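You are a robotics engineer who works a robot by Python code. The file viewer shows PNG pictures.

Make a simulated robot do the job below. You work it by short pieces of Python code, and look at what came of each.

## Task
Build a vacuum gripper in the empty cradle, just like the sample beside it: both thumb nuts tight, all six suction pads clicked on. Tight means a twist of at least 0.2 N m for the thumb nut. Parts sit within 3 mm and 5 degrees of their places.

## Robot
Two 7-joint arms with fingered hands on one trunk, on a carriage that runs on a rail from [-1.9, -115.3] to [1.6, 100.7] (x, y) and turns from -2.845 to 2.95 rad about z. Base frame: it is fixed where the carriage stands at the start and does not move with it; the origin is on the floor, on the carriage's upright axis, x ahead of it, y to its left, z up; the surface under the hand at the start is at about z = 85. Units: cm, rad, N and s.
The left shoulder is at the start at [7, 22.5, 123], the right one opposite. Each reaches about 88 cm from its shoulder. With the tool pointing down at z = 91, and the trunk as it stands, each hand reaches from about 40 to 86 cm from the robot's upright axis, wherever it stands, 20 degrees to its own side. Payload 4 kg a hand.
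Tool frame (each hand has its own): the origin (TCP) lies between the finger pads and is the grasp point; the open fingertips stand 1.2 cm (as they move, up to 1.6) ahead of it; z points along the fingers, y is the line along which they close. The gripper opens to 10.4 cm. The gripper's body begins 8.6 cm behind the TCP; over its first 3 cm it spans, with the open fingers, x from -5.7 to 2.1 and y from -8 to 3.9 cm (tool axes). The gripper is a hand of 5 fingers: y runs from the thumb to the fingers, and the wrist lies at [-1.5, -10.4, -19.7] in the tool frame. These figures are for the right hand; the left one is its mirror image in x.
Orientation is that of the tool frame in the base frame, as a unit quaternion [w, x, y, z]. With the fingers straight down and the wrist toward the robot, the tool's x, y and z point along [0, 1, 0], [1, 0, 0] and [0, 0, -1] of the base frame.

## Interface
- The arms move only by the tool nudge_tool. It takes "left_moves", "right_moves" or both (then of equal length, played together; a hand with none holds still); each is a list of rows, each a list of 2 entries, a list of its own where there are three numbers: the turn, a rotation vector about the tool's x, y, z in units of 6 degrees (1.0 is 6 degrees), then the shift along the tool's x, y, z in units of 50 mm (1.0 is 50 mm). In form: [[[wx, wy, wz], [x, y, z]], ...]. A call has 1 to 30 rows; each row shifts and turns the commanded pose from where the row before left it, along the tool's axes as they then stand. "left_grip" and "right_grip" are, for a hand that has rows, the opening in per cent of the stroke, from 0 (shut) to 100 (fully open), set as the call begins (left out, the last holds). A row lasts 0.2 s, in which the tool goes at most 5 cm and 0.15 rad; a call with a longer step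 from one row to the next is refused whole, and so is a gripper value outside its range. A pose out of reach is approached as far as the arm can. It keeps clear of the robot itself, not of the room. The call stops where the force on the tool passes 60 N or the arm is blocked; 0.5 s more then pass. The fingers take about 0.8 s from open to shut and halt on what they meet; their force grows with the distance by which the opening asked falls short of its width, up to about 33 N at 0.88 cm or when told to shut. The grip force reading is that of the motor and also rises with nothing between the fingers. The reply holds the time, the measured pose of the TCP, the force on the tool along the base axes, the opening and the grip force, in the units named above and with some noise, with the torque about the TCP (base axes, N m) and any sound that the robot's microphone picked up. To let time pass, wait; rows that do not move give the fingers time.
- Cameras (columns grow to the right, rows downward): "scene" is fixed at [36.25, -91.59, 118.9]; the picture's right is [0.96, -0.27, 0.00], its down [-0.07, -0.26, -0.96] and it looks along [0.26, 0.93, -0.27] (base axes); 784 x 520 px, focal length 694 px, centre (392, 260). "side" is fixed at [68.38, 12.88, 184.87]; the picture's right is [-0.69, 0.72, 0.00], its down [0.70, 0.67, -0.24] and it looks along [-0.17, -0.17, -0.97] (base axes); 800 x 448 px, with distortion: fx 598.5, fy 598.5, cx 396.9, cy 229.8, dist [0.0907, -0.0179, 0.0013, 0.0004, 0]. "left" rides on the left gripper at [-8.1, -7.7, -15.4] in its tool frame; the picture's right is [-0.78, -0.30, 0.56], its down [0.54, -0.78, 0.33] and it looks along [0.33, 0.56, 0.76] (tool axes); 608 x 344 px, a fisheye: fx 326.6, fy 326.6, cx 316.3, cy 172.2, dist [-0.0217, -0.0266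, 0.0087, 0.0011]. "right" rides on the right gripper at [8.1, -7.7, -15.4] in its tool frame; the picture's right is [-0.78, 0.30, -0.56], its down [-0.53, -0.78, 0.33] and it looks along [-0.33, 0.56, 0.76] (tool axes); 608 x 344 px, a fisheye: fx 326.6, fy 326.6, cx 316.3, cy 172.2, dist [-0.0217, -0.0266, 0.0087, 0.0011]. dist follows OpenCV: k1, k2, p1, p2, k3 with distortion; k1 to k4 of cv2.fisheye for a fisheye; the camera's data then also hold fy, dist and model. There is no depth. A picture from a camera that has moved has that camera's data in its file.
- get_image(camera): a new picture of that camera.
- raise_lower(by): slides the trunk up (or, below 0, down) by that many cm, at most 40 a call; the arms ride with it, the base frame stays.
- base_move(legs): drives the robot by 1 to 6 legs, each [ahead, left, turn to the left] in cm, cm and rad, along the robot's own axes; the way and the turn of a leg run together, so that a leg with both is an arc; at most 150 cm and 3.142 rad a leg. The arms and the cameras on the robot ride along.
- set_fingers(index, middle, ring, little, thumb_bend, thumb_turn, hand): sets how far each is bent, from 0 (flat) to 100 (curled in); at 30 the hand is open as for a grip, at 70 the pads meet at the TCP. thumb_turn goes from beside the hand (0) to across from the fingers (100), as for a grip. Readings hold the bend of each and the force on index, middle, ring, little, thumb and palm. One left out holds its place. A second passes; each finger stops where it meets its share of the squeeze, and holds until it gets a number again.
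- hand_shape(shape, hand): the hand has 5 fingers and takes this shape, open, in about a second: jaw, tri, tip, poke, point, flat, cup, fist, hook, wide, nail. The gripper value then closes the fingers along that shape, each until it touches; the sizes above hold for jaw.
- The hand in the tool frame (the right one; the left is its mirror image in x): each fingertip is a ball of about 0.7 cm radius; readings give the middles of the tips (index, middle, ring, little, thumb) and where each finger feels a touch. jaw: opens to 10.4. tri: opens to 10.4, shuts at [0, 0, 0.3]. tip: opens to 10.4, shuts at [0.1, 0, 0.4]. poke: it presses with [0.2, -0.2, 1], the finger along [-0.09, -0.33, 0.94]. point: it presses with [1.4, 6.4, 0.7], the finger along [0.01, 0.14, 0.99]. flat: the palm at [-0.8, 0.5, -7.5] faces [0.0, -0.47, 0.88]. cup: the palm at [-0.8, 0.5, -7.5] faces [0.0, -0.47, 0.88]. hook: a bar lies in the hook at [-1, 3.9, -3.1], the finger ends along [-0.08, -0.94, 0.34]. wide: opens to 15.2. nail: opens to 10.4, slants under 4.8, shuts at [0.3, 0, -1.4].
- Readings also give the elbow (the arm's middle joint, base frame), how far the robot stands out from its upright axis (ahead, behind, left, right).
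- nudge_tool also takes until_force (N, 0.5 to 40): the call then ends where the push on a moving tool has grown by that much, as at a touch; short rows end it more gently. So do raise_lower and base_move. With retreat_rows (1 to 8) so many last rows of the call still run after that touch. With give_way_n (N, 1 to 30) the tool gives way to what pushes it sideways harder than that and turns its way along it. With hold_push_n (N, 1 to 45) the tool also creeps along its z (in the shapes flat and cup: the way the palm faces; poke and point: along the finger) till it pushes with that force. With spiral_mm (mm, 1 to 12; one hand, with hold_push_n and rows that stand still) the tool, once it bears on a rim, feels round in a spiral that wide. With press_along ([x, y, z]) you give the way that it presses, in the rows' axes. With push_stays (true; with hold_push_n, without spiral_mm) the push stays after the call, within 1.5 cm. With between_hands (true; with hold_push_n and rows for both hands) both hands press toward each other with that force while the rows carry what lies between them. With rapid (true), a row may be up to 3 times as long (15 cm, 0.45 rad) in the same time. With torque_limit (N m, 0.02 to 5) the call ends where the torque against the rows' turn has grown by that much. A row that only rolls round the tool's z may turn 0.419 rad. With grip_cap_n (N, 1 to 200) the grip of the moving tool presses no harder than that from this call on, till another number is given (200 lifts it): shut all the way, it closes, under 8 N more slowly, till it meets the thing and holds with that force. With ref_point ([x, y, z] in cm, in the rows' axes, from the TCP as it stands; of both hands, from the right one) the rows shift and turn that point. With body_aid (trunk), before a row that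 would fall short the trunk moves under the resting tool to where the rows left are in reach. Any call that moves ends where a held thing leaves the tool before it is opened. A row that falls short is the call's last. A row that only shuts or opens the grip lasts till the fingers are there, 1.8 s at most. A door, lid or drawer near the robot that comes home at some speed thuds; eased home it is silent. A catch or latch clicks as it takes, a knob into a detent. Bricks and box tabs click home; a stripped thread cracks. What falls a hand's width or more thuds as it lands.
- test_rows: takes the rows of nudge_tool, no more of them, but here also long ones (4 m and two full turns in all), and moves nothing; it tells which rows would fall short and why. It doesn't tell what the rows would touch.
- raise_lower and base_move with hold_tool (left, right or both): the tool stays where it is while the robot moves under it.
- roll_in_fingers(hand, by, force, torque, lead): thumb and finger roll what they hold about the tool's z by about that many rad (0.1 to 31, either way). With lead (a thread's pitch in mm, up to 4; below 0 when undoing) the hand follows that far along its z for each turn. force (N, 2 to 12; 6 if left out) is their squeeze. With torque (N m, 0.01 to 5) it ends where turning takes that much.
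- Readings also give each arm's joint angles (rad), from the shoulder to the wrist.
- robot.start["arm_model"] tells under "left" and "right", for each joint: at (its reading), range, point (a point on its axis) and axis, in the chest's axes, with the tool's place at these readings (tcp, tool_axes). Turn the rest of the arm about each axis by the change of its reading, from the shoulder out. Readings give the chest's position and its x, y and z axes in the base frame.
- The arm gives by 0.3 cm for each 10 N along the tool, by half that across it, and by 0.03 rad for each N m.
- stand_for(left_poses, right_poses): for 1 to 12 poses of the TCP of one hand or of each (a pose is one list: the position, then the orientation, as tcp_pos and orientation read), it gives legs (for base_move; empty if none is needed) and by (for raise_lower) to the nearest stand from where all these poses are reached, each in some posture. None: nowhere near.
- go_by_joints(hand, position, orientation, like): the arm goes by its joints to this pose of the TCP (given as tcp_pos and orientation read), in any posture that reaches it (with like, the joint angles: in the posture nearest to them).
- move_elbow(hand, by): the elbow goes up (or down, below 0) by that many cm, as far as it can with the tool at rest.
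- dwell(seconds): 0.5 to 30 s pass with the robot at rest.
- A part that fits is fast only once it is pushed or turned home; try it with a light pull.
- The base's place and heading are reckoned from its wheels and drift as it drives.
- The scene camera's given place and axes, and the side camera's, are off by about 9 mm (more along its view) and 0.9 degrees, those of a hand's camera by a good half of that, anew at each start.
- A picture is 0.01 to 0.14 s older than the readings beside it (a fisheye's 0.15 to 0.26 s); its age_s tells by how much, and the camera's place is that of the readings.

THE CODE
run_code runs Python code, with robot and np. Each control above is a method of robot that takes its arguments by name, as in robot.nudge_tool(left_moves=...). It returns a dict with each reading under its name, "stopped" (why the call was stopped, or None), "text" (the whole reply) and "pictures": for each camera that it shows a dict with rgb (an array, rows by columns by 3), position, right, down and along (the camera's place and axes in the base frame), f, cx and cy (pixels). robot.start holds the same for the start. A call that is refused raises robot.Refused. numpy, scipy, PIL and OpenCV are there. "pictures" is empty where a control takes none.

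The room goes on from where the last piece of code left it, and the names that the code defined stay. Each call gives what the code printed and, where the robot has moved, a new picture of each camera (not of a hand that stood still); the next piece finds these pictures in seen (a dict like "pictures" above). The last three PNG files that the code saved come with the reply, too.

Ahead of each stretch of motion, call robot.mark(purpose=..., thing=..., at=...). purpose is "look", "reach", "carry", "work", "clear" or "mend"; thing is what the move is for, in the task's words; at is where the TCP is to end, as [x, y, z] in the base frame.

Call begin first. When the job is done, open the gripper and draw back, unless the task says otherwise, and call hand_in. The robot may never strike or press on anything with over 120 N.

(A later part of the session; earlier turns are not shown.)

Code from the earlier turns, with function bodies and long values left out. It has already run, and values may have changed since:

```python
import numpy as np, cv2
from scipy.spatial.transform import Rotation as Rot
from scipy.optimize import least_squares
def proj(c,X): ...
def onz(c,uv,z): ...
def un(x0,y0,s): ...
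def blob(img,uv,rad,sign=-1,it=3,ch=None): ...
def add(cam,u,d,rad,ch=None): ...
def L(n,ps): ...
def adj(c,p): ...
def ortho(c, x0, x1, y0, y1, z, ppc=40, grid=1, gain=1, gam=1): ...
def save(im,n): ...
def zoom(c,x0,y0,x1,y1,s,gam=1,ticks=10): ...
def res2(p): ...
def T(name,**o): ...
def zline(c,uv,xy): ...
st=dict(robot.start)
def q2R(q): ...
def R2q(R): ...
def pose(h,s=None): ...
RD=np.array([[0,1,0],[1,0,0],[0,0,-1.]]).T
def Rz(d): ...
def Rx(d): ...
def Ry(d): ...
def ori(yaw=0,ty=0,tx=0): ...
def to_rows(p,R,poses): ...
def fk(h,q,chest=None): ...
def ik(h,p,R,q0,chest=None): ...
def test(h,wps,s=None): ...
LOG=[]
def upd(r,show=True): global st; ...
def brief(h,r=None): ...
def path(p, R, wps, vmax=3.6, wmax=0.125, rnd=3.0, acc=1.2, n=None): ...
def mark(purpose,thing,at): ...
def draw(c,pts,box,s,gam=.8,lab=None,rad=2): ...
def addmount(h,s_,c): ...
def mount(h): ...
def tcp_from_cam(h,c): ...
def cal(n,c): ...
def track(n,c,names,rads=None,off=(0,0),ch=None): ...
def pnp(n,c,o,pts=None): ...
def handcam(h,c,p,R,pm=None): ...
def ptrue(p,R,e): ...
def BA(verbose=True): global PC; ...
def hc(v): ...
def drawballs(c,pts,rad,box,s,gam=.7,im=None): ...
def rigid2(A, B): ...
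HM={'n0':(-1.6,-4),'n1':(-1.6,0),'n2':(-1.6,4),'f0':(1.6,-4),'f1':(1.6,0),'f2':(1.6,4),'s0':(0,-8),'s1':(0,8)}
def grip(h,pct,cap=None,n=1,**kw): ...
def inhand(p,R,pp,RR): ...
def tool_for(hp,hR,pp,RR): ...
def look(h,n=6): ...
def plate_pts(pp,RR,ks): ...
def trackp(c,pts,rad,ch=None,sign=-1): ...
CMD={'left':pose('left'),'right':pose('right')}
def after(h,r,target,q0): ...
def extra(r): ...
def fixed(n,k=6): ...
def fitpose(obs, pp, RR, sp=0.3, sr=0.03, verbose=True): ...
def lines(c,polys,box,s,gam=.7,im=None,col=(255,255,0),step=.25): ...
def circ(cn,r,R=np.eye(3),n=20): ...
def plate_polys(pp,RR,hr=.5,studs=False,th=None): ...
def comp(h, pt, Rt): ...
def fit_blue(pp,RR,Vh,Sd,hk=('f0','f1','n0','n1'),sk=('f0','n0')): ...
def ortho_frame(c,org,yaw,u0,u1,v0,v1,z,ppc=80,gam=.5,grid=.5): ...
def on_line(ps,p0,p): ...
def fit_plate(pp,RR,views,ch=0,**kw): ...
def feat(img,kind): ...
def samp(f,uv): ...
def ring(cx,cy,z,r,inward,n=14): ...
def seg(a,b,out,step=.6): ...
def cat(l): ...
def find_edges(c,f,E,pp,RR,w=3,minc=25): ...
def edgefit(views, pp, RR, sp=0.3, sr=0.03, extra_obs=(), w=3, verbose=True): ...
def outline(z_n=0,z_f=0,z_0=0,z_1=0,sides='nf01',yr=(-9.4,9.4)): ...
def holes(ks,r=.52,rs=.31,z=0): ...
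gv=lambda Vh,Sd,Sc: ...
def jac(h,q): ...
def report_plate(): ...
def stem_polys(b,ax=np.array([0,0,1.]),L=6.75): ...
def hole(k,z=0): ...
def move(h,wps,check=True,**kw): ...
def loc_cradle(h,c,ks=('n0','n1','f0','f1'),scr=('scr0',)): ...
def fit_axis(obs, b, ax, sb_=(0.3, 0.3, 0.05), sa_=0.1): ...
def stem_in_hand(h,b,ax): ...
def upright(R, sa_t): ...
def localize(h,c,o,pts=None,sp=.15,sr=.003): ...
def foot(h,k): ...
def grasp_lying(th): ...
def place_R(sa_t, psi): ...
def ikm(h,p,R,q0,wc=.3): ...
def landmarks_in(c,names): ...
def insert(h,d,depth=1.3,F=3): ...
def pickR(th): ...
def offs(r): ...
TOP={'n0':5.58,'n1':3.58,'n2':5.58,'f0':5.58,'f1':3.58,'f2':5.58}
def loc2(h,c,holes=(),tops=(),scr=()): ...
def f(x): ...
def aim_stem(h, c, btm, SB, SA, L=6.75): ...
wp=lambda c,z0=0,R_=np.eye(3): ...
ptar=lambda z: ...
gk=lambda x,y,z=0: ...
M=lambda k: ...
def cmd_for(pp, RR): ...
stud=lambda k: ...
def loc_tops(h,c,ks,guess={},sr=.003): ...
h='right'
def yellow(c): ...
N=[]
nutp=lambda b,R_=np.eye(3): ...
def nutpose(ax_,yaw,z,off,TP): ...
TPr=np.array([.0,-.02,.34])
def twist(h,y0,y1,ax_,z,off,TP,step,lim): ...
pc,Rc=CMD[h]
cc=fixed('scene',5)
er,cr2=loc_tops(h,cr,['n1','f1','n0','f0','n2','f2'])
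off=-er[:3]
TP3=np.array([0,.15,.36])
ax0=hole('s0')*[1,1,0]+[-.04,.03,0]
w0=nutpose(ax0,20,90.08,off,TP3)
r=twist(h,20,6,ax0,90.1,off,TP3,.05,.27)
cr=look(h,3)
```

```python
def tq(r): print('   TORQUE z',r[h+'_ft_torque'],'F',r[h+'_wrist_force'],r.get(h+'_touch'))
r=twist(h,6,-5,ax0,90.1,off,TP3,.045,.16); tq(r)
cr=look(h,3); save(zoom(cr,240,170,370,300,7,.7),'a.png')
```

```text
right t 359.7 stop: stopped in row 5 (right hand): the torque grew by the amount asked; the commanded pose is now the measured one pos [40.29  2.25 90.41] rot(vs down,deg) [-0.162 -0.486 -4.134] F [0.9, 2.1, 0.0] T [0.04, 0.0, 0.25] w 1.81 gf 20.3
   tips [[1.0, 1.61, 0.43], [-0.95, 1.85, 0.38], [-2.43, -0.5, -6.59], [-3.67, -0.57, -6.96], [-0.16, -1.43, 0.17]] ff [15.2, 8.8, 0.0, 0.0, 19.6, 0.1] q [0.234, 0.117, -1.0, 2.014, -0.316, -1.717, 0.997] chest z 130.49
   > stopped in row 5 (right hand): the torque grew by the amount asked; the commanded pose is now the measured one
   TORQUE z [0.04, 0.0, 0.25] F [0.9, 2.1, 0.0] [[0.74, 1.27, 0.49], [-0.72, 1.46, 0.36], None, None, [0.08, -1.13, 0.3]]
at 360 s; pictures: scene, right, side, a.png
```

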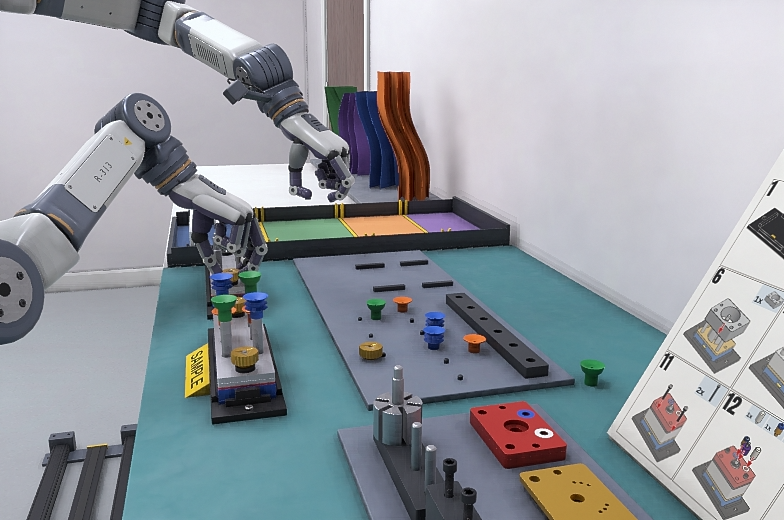

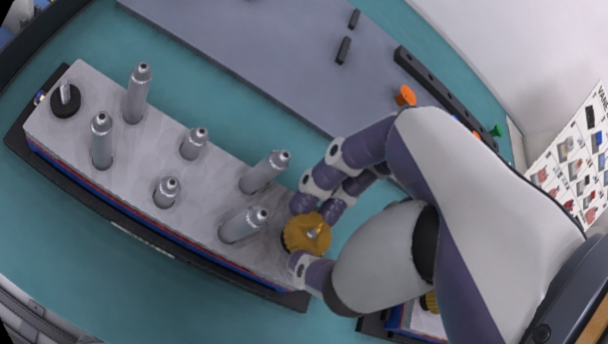

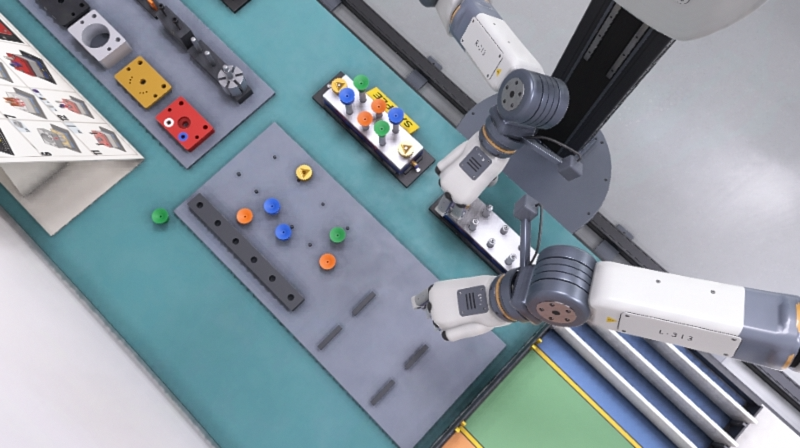

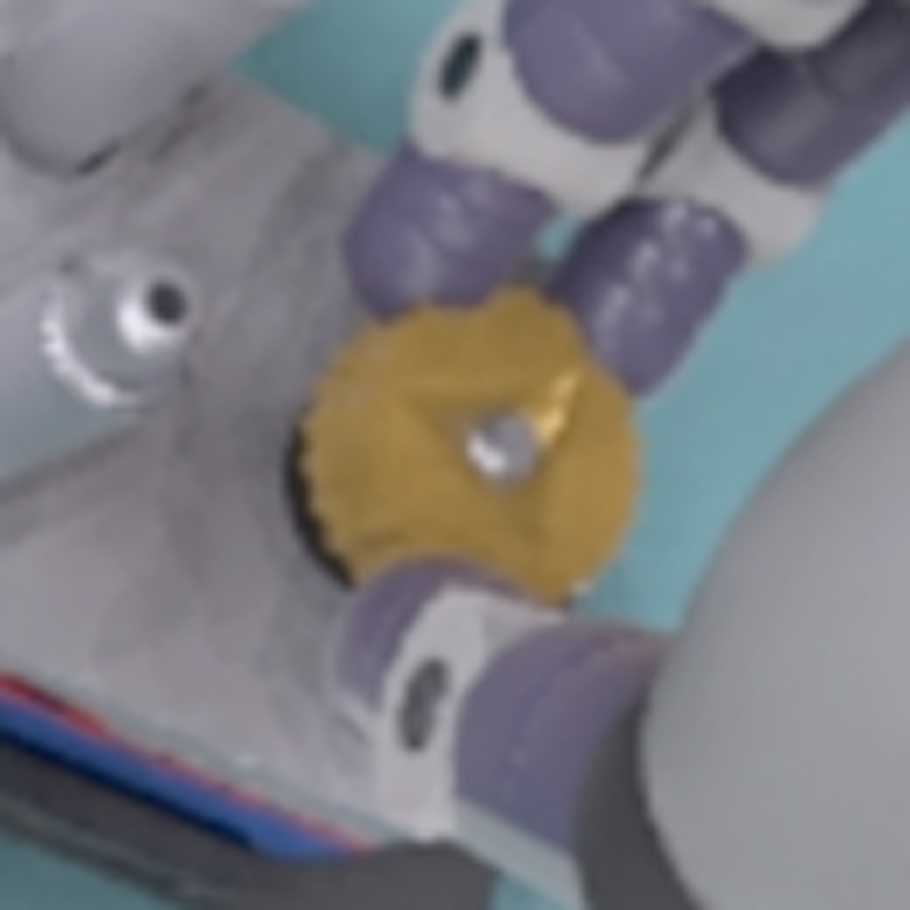

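```python
r=twist(h,0,-5,ax0,90.1,off,TP3,.03,.09); tq(r)
cr=look(h,3); save(zoom(cr,240,170,370,300,7,.7),'a.png')
```

```text
right t 360.9 stop: None pos [40.6   2.5  90.69] rot(vs down,deg) [-0.081 -0.892 -9.655] F [7.8, 6.8, 2.3] T [0.0, -0.06, -0.01] w 1.16 gf 20.4
   tips [[0.82, 0.71, 0.24], [-0.85, 1.21, 0.22], [-2.67, -0.35, -6.62], [-3.6, -0.6, -7.16], [1.34, 0.26, -0.35]] ff [0.0, 7.1, 0.0, 0.0, 15.2, 0.1] q [0.229, 0.075, -0.997, 1.986, -0.379, -1.759, 1.052] chest z 130.64
   TORQUE z [0.0, -0.06, -0.01] F [7.8, 6.8, 2.3] [None, [-0.84, 0.88, 0.24], None, None, [0.81, 0.13, 0.09]]
at 361 s; pictures: scene, right, side, a.png
```

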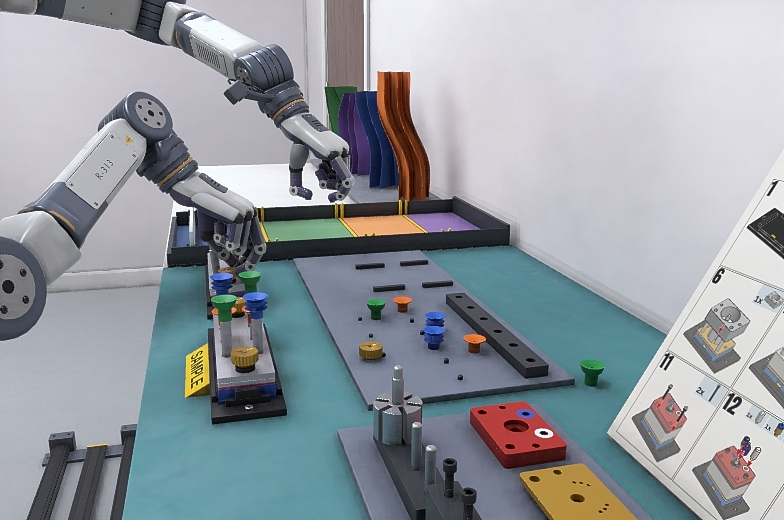

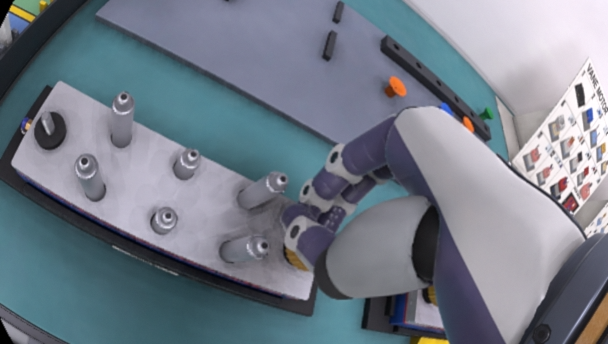

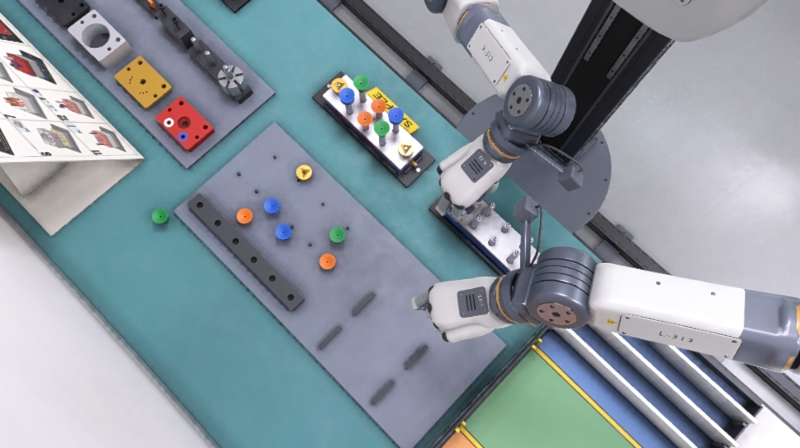

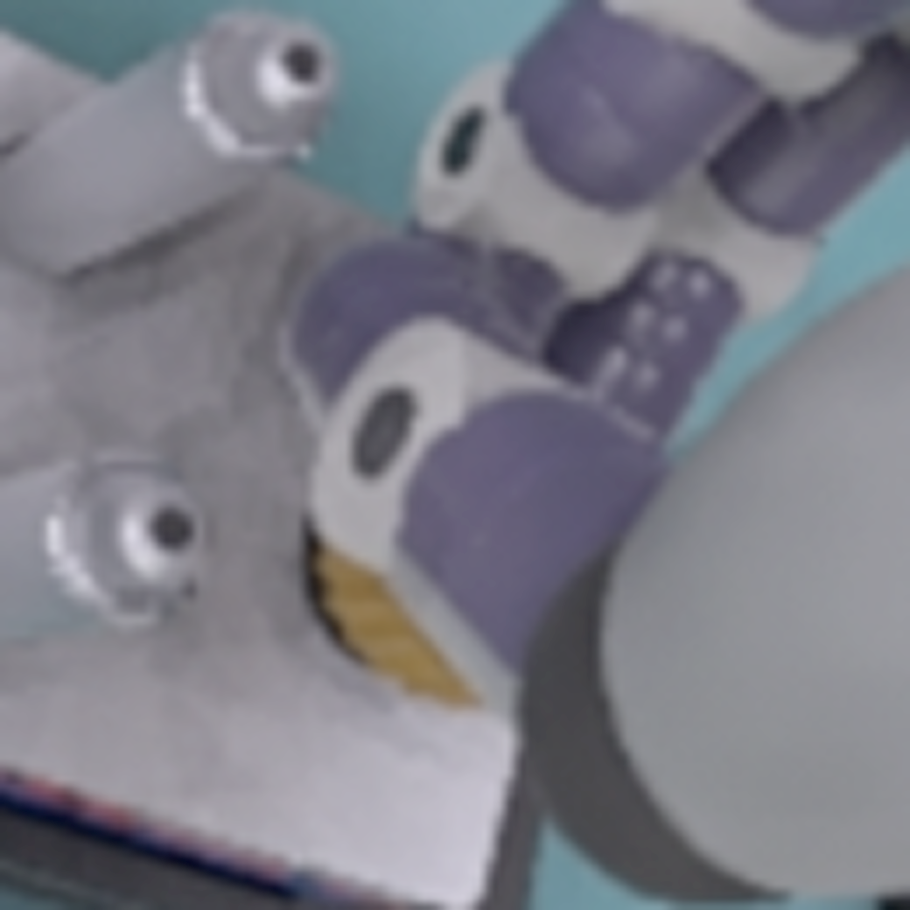

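```python
import inspect
print(brief('right'))
```

```text
right t 360.9 stop: None pos [40.6   2.5  90.69] rot(vs down,deg) [-0.081 -0.892 -9.655] F [7.8, 6.8, 2.3] T [0.0, -0.06, -0.01] w 1.16 gf 20.4
   tips [[0.82, 0.71, 0.24], [-0.85, 1.21, 0.22], [-2.67, -0.35, -6.62], [-3.6, -0.6, -7.16], [1.34, 0.26, -0.35]] ff [0.0, 7.1, 0.0, 0.0, 15.2, 0.1] q [0.229, 0.075, -0.997, 1.986, -0.379, -1.759, 1.052] chest z 130.64
None
at 361 s; pictures: none, as the robot has not moved
```

```python
h='right'
CMD[h]=pose(h)
p,R=CMD[h]
mark('clear','thumb nut',p+[0,0,6])
r=grip(h,38,cap=20,n=3)
CMD[h]=pose(h); p,R=CMD[h]
print(p)
r=move(h,[(np.r_[p[:2],97.5],R)],vmax=1.5,until_force=6)
cs=fixed('side'); cn=fixed('scene')
```

```text
right t 363.2 stop: None pos [40.44  2.38 90.69] rot(vs down,deg) [-0.081 -0.892 -9.655] F [-0.6, -1.0, 0.0] T [-0.01, 0.01, 0.0] w 4.18 gf 0.0
   tips [[0.9, 2.64, 0.43], [-0.76, 2.65, 0.39], [-2.57, -0.67, -5.59], [-3.57, -0.83, -6.2], [-0.1, -2.81, 0.26]] ff [0.1, 0.1, 0.0, 0.0, 0.0, 0.1] q [0.23, 0.073, -0.995, 1.986, -0.379, -1.763, 1.051] chest z 130.48
[40.44  2.38 90.69]
right t 366.3 stop: None pos [40.3   2.   97.45] rot(vs down,deg) [ 0.    -0.486 -9.568] F [0.3, -0.3, -0.8] T [-0.02, 0.02, 0.01] w 4.18 gf 0.0
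   tips [[0.9, 2.64, 0.43], [-0.76, 2.65, 0.39], [-2.57, -0.67, -5.59], [-3.57, -0.83, -6.2], [-0.1, -2.81, 0.26]] ff [0.0, 0.0, 0.0, 0.0, 0.0, 0.0] q [0.297, 0.005, -0.956, 2.103, -0.367, -1.953, 0.946] chest z 130.48
   err [-0.14 -0.38 -0.05] [0.114 0.397 0.088]
at 366 s; pictures: scene, right, side
```

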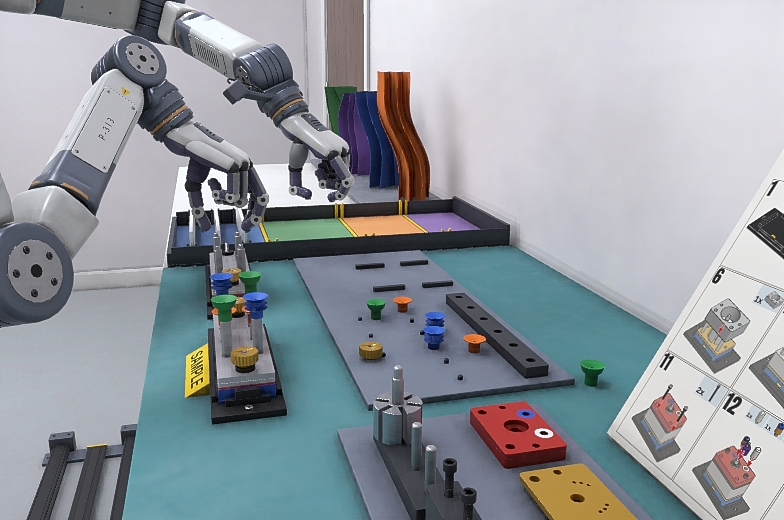

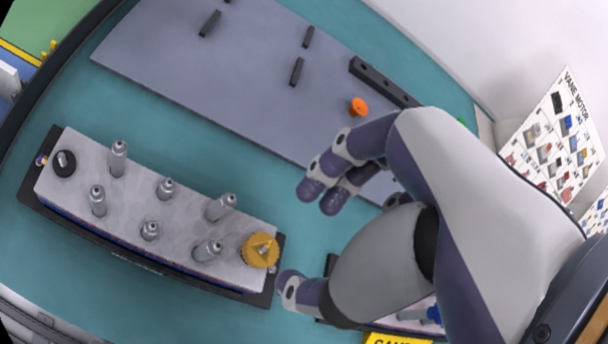

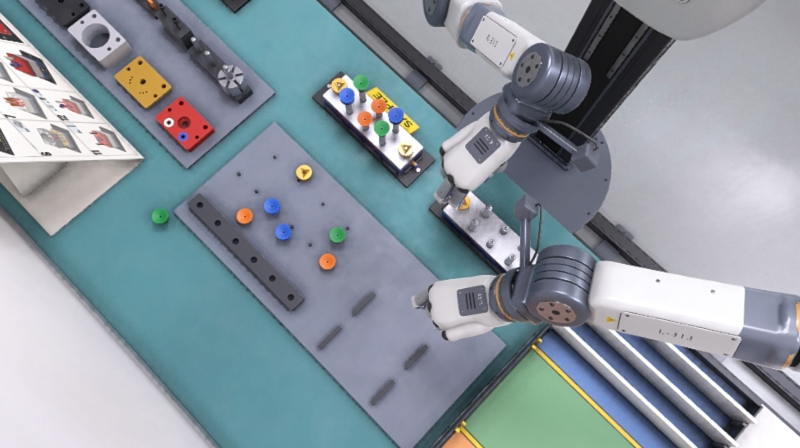

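```python
cr=look('right')
e,cr2=loc_tops('right',cr,['n0','n1','n2','f0','f1','f2'])
print(e)
save(zoom(cr,0,100,320,330,4),'a.png')
save(zoom(cs,130,140,380,300,5),'b.png')
save(zoom(cn,190,220,620,410,3),'c.png')
print(HM,TOP,N)
```

```text
loc e [ 0.037  0.201 -0.437] [-0.001  0.088  0.014] res [6.9 0.4 0.3 0.9 0.  0.7]
[ 0.037  0.201 -0.437 -0.     0.002  0.   ]
{'n0': (-1.6, -4), 'n1': (-1.6, 0), 'n2': (-1.6, 4), 'f0': (1.6, -4), 'f1': (1.6, 0), 'f2': (1.6, 4), 's0': (0, -8), 's1': (0, 8)} {'n0': 5.58, 'n1': 3.58, 'n2': 5.58, 'f0': 5.58, 'f1': 3.58, 'f2': 5.58} [array([ 41.43, -38.78,  85.07]), array([ 54.44, -21.2 ,  85.87])]
at 366 s; pictures: a.png, b.png, c.png
```

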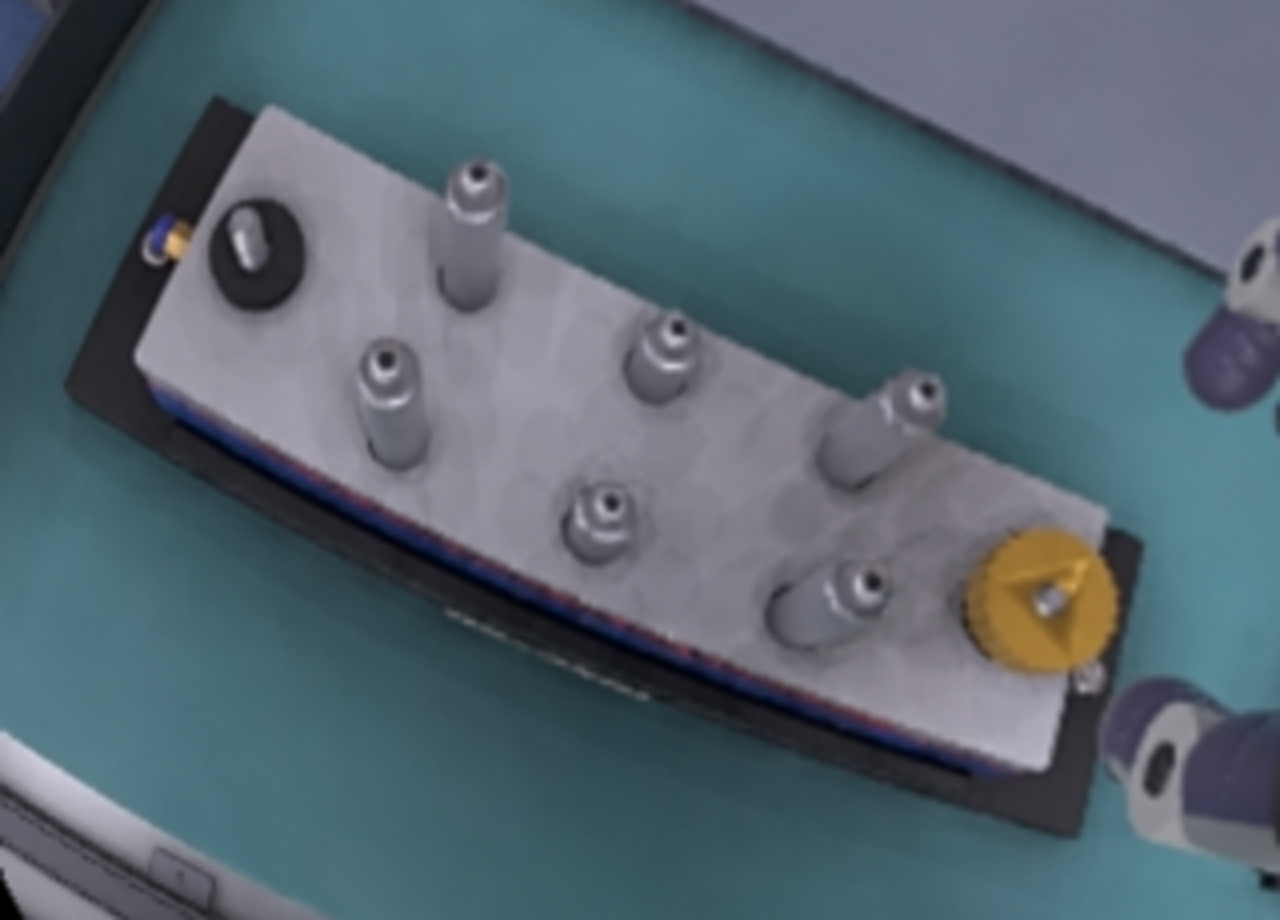

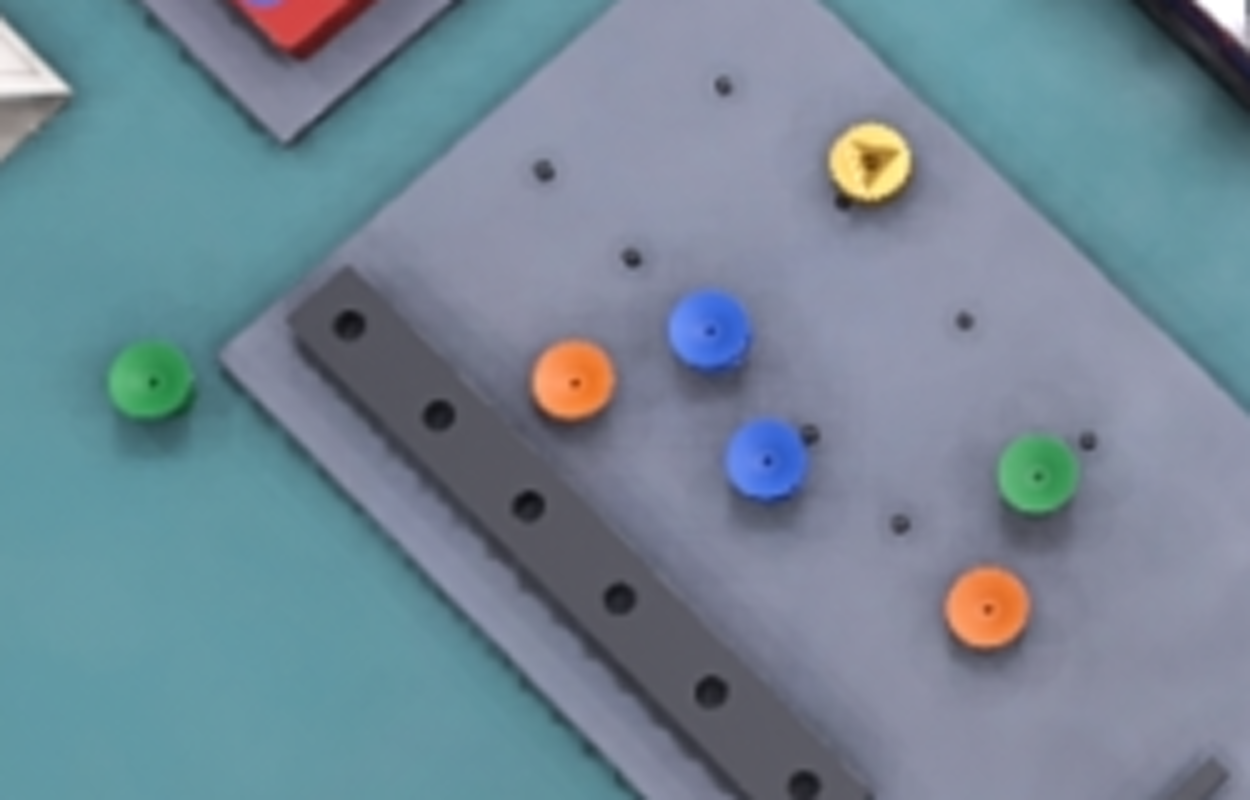

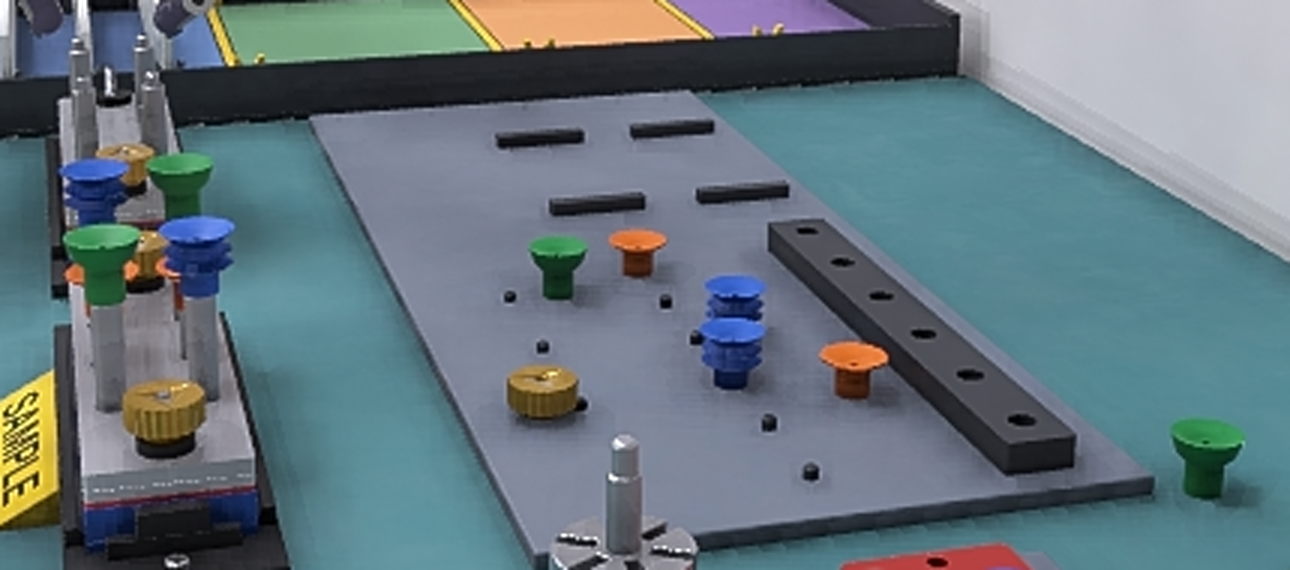

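```python
for i,l in enumerate(LOG[-22:]):
    p_,R_=pose('right',l)
    ex=[x for x in l['text'].split('\n') if not x.startswith(('time_s','left_','right_','trunk travel','robot x','stands out','chest','left joints','right joints'))]
    print(i,l['time_s'],p_,np.round(np.degrees(Rot.from_matrix(R_@RD.T).as_rotvec()),1),l['right_width'],l['right_gripper_force'],l['right_ft_torque'],l['right_fingertips'][0],l['right_fingertips'][4],ex)
print(st['left_joint angles'],st.get('left_elbow'),st.get('right_elbow'))
print([k for k in st])
am=robot.start['arm_model']; print(am['left'])
```

```text
0 236.4 [40.81  1.96 88.15] [ 0.2 -0.1 22. ] 1.46 4.1 [-0.03, -0.02, 0.01] [0.4, 1.29, -1.39] [0.29, -1.61, -1.49] ["stopped in row 10 (right hand): the force on the tool changed by as much as was asked; the commanded pose now lies on the row's line, as far along as the tool got"]
1 237.7 [40.82  1.96 88.12] [ 0.2 -0.2 22. ] 2.78 0.0 [0.01, -0.02, 0.0] [0.3, 2.0, -1.39] [0.32, -2.21, -1.5] []
2 239.4 [41.54 -0.71 96.57] [ 0.4 -0.6 20.2] 2.78 0.1 [-0.03, 0.02, -0.01] [0.3, 2.0, -1.39] [0.18, -2.17, -1.49] []
3 240.3 [41.54 -0.7  96.54] [ 0.3 -0.5 20.2] 9.74 0.1 [-0.02, 0.02, -0.03] [-0.04, 5.75, 0.24] [0.04, -5.81, 0.3] []
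4 243.9 [ 41.52 -38.9   88.43] [ 0.3 -0.3  5.1] 3.94 0.1 [0.01, -0.03, -0.02] [0.04, 2.58, 0.43] [0.0, -2.8, 0.36] []
5 245.5 [ 41.51 -38.72  86.46] [ 0.1 -0.2  5.1] 3.94 0.0 [0.0, -0.02, -0.02] [0.04, 2.58, 0.43] [0.0, -2.8, 0.36] []
6 247.1 [ 41.48 -38.72  86.47] [0.1 0.2 5.2] 2.39 5.7 [-0.03, 0.0, -0.03] [-0.02, 1.99, 0.39] [0.01, -1.83, 0.25] []
7 251.2 [40.6   2.3  92.38] [ 0.  0. 20.] 2.34 7.3 [0.03, 0.01, 0.0] [-0.02, 1.86, 0.35] [0.01, -1.83, 0.25] []
8 254.0 [40.37  2.3  91.09] [ 0.  -0.2 20. ] 2.3 6.8 [-0.01, -0.02, 0.02] [0.07, 1.87, 0.37] [0.01, -1.83, 0.25] ["stopped in row 11 (right hand): the force on the tool changed by as much as was asked; the commanded pose now lies on the row's line, as far along as the tool got"]
9 339.8 [40.54  1.94 91.37] [  0.4   0.4 -10.1] 5.19 0.0 [-0.01, 0.02, 0.02] [0.03, 3.25, 0.36] [0.01, -3.38, 0.29] ['fingers rolled: 22.637', 'strokes: 30']
10 341.7 [40.43  2.25 90.58] [ 0.1 -0.4 32.3] 3.53 0.0 [0.03, 0.0, -0.02] [-0.02, 2.53, 0.38] [-0.08, -2.57, 0.29] []
11 343.3 [40.35  2.27 90.45] [ 0.2 -0.5 32.3] 2.09 18.5 [0.02, 0.02, -0.03] [0.14, 1.64, 0.35] [-0.06, -1.63, 0.35] []
12 347.4 [41.05  2.84 90.81] [ 0.6 -0.6 -0.3] 0.75 22.1 [0.02, 0.0, 0.02] [0.12, 0.68, 0.11] [1.12, 0.56, -0.43] ['stopped in row 13 (right hand): the held thing left the tool; the commanded pose is now the measured one']
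13 349.9 [40.83  2.82 92.92] [ 0.6 -0.5 -0.2] 4.11 0.1 [0.01, 0.01, 0.01] [-0.01, 2.72, 0.36] [0.06, -2.92, 0.26] []
14 350.8 [40.83  2.79 92.9 ] [ 0.6 -0.3 -0.2] 9.55 0.1 [0.0, -0.02, 0.01] [0.78, 5.67, 0.43] [0.04, -5.91, 0.2] []
15 354.5 [40.27  2.13 90.56] [ 0.1 -0.2 20.1] 3.54 0.1 [-0.02, -0.01, -0.01] [0.87, 2.38, 0.42] [0.05, -2.43, 0.32] []
16 356.2 [40.3   2.16 90.55] [-0.1 -0.2 20. ] 2.18 13.6 [0.0, 0.02, -0.03] [0.86, 1.73, 0.41] [0.01, -1.67, 0.21] []
17 357.6 [40.3   2.27 90.41] [ 0.  -0.3  6.2] 1.94 19.9 [0.06, 0.0, 0.12] [1.0, 1.61, 0.43] [-0.25, -1.52, 0.18] []
18 359.7 [40.29  2.25 90.41] [-0.2 -0.5 -4.1] 1.81 20.3 [0.04, 0.0, 0.25] [1.0, 1.61, 0.43] [-0.16, -1.43, 0.17] ['stopped in row 5 (right hand): the torque grew by the amount asked; the commanded pose is now the measured one']
19 360.9 [40.6   2.5  90.69] [-0.1 -0.9 -9.7] 1.16 20.4 [0.0, -0.06, -0.01] [0.82, 0.71, 0.24] [1.34, 0.26, -0.35] []
20 363.2 [40.44  2.38 90.69] [-0.1 -0.9 -9.7] 4.18 0.0 [-0.01, 0.01, 0.0] [0.9, 2.64, 0.43] [-0.1, -2.81, 0.26] []
21 366.3 [40.3   2.   97.45] [ 0.  -0.5 -9.6] 4.18 0.0 [-0.02, 0.02, 0.01] [0.9, 2.64, 0.43] [-0.1, -2.81, 0.26] []
[1.44, 0.806, -1.817, 1.84, 1.026, -0.691, 0.585] [31.6, 45.45, 126.79] [18.31, -21.29, 98.52]
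['stopped', 'text', 'time_s', 'left_tcp_pos', 'left_orientation', 'left_wrist_force', 'left_ft_torque', 'left_width', 'left_gripper_force', 'left_shape', 'left_bend', 'left_finger forces', 'left_fingertips', 'left_joint angles', 'left_elbow', 'right_tcp_pos', 'right_orientation', 'right_wrist_force', 'right_ft_torque', 'right_width', 'right_gripper_force', 'right_shape', 'right_bend', 'right_finger forces', 'right_fingertips', 'right_joint angles', 'right_elbow', 'trunk travel left (down, up)', 'robot x, y, heading', 'stands out', 'chest position', 'chest axes', 'pictures', 'arm_model', "left joints allow a turn about the tool's z of", 'left_mean force', 'right_mean force', 'left_touch', 'stopped in row 4 (left hand)', 'stopped in row 7 (left hand)', 'stopped in row 5 (left hand)', 'stopped in row 11 (left hand)', 'left hand out of reach, approached as far as the arm can', "right joints allow a turn about the tool's z of", 'right_touch', 'heard', 'stopped in row 22 (right hand)', 'stopped in row 6 (right hand)', 'stopped in row 8 (left hand)', 'stopped in row 6 (left hand)', 'stopped in row 9 (left hand)', 'stopped in row 1 (right hand)', 'stopped in row 10 (left hand)', 'stopped in row 10 (right hand)', 'stopped in row 11 (right hand)', 'fingers rolled', 'strokes', 'stopped in row 13 (right hand)', 'stopped in row 5 (right hand)']
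{'at': [0.89361, 0.67213, -0.46007, 1.94657, 0.73217, -1.80711, 0.60441], 'range': [[-1.15192, 2.96706], [-0.40143, 2.56563], [-2.56563, 2.56563], [0.03491, 2.51327], [-2.86234, 2.86234], [-2.00713, 2.00713], [-3.00197, 3.00197]], 'point': [[7.0, 15.5, 0.0], [7.0, 22.5, 0.0], [13.22, 28.85, -5.0], [29.28, 42.98, -15.62], [36.1, 38.23, -9.3], [46.96, 26.23, 5.24], [50.26, 26.23, 0.84]], 'axis': [[0.0, -1.0, 0.0], [0.6266, 0.0, 0.7793], [-0.6098, -0.6227, 0.4903], [0.1566, -0.7011, -0.6957], [-0.499, 0.5517, -0.6683], [-0.4534, -0.8234, -0.3412], [-0.6012, -0.0002, 0.7991]], 'slides': [False, False, False, False, False, False, False], 'tcp': [57.39, 24.73, -14.49], 'tool_axes': [[-0.0009, 1.0, -0.0005], [1.0, 0.0009, -0.0008], [-0.0008, -0.0005, -1.0]]}
at 366 s; pictures: none, as the robot has not moved
```

```python
cs=fixed('side',10); cn=fixed('scene',10)
def rimfit(c,uv0,feat,z,r0=1.35):
    # fit a level circle at height z to the strongest radial edges
    X=onz(c,uv0,z); g=cv2.GaussianBlur(feat.astype(np.float32),(0,0),.5)
    for it in range(3):
        pts=[]
        for a in np.linspace(0,2*np.pi,48,endpoint=False):
            rs=np.linspace(r0-.45,r0+.45,46); P_=X+np.outer(rs,[np.cos(a),np.sin(a),0]); uv=proj(c,P_).astype(np.float32)
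            v=cv2.remap(g,uv[:,0][None],uv[:,1][None],cv2.INTER_CUBIC)[0]; hi=v[:6].mean(); lo=v[-4:].mean(); k=np.where(v<(hi+lo)/2)[0]
            if len(k) and k[0]>0 and hi-lo>10:
                i=k[0]; t=(v[i-1]-(hi+lo)/2)/(v[i-1]-v[i]); pts.append(P_[i-1]+(P_[i]-P_[i-1])*t)
        pts=np.array(pts); s=least_squares(lambda x:np.hypot(*(pts[:,:2]-x[:2]).T)-x[2],[X[0],X[1],r0],loss='cauchy',f_scale=.04); X=np.r_[s.x[:2],z]
    return X,s.x[2],np.std(s.fun)
def feat(c,k):
    im=c['rgb'].astype(np.float32); R_,G_,B_=im[...,0],im[...,1],im[...,2]
    return {'G':G_-B_+ (G_-R_)*.3,'B':B_-R_,'O':R_-B_,'Y':(R_+G_)/2-B_}[k]
u=un(130,140,5)
g0={'G1':(u(150,380),87.37),'G2':(u(1038,473),88.17),'B1':(u(709,329),88.17),'B2':(u(766,459),88.17),'O1':(u(573,380),87.52),'O2':(u(987,606),87.52),'Y':(u(870,161),87.37)}
PD={}
for k,(uv,z) in g0.items():
    X,r_,sd=rimfit(cs,uv,feat(cs,k[0]),z); PD[k]=X; print(k,X,round(r_,3),round(sd,3))
im=lines(cn,[circ(X,1.35,n=24) for X in PD.values()]+[circ(np.r_[X[:2],85.07 if k=='G1' else 85.87],.65,n=12) for k,X in PD.items() if k!='Y'],(350,285,500,370),9,step=.5)
save(im,'a.png'); save(zoom(cn,350,285,500,370,9,.7),'b.png'); save(zoom(cn,200,262,280,380,9,.7),'c.png')
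S1=hole('s1'); print(S1)
for y in (45,40,30,-25,-35):
    print(y,test('left',[(np.r_[PD['Y'][:2],95],ori(-70)),(np.r_[PD['Y'][:2],87.2],ori(-70)),(np.r_[PD['Y'][:2],97],ori(-70)),(np.r_[S1[:2],97],ori(30)),(np.r_[S1[:2],90.4],ori(30)),(np.r_[S1[:2],90.4],ori(y))]))
```

```text
G1 [ 76.105 -32.552  87.37 ] 1.308 0.031
G2 [58.294 -9.177 88.17 ] 1.3 0.011
B1 [ 62.344 -20.456  88.17 ] 1.342 0.031
B2 [ 64.089 -15.898  88.17 ] 1.331 0.025
O1 [ 66.608 -22.644  87.52 ] 1.31 0.009
O2 [62.521 -7.313 87.52 ] 1.31 0.005
Y [ 54.46  -21.131  87.37 ] 1.37 0.019
[40.815 18.128 87.72 ]
45 left hand would fall short: row 4, 5, 6 (row 4: the arm would meet the other arm; short by 22.0 cm and 0.925 rad; another posture of the arm reaches the last pose; with body_aid the robot looks for a place from which the rows are in reach)
left fingertips at the last pose, as now bent (base frame): [[42.5, 19.4, 91.8], [39.9, 18.4, 95.1], [38.6, 19.3, 96.0], [37.7, 20.0, 96.6], [39.4, 16.3, 91.9]]
40 left hand would fall short: row 4, 5, 6 (row 4: the arm would meet the other arm; short by 22.0 cm and 0.925 rad; another posture of the arm reaches the last pose; with body_aid the robot looks for a place from which the rows are in reach)
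left fingertips at the last pose, as now bent (base frame): [[42.6, 19.3, 91.8], [39.9, 18.4, 95.1], [38.7, 19.5, 96.0], [37.9, 20.3, 96.6], [39.3, 16.4, 91.9]]
30 left hand would fall short: row 4, 5, 6 (row 4: the arm would meet the other arm; short by 22.0 cm and 0.925 rad; another posture of the arm reaches the last pose; with body_aid the robot looks for a place from which the rows are in reach)
left fingertips at the last pose, as now bent (base frame): [[42.8, 18.9, 91.8], [40.0, 18.6, 95.1], [39.0, 19.8, 96.0], [38.3, 20.7, 96.6], [39.0, 16.7, 91.9]]
-25 left hand would fall short: row 4, 5, 6 (row 4: the arm would meet the other arm; short by 22.0 cm and 0.925 rad; another posture of the arm reaches the last pose; with body_aid the robot looks for a place from which the rows are in reach)
left fingertips at the last pose, as now bent (base frame): [[42.7, 16.9, 91.8], [40.8, 19.0, 95.1], [41.2, 20.6, 96.0], [41.6, 21.6, 96.6], [38.7, 18.8, 91.9]]
-35 left hand would fall short: row 4, 5, 6 (row 4: the arm would meet the other arm; short by 22.0 cm and 0.925 rad; another posture of the arm reaches the last pose; with body_aid the robot looks for a place from which the rows are in reach)
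left fingertips at the last pose, as now bent (base frame): [[42.5, 16.6, 91.8], [41.0, 19.0, 95.1], [41.7, 20.5, 96.0], [42.2, 21.4, 96.6], [38.9, 19.1, 91.9]]
at 366 s; pictures: scene, side, a.png, b.png, c.png
```

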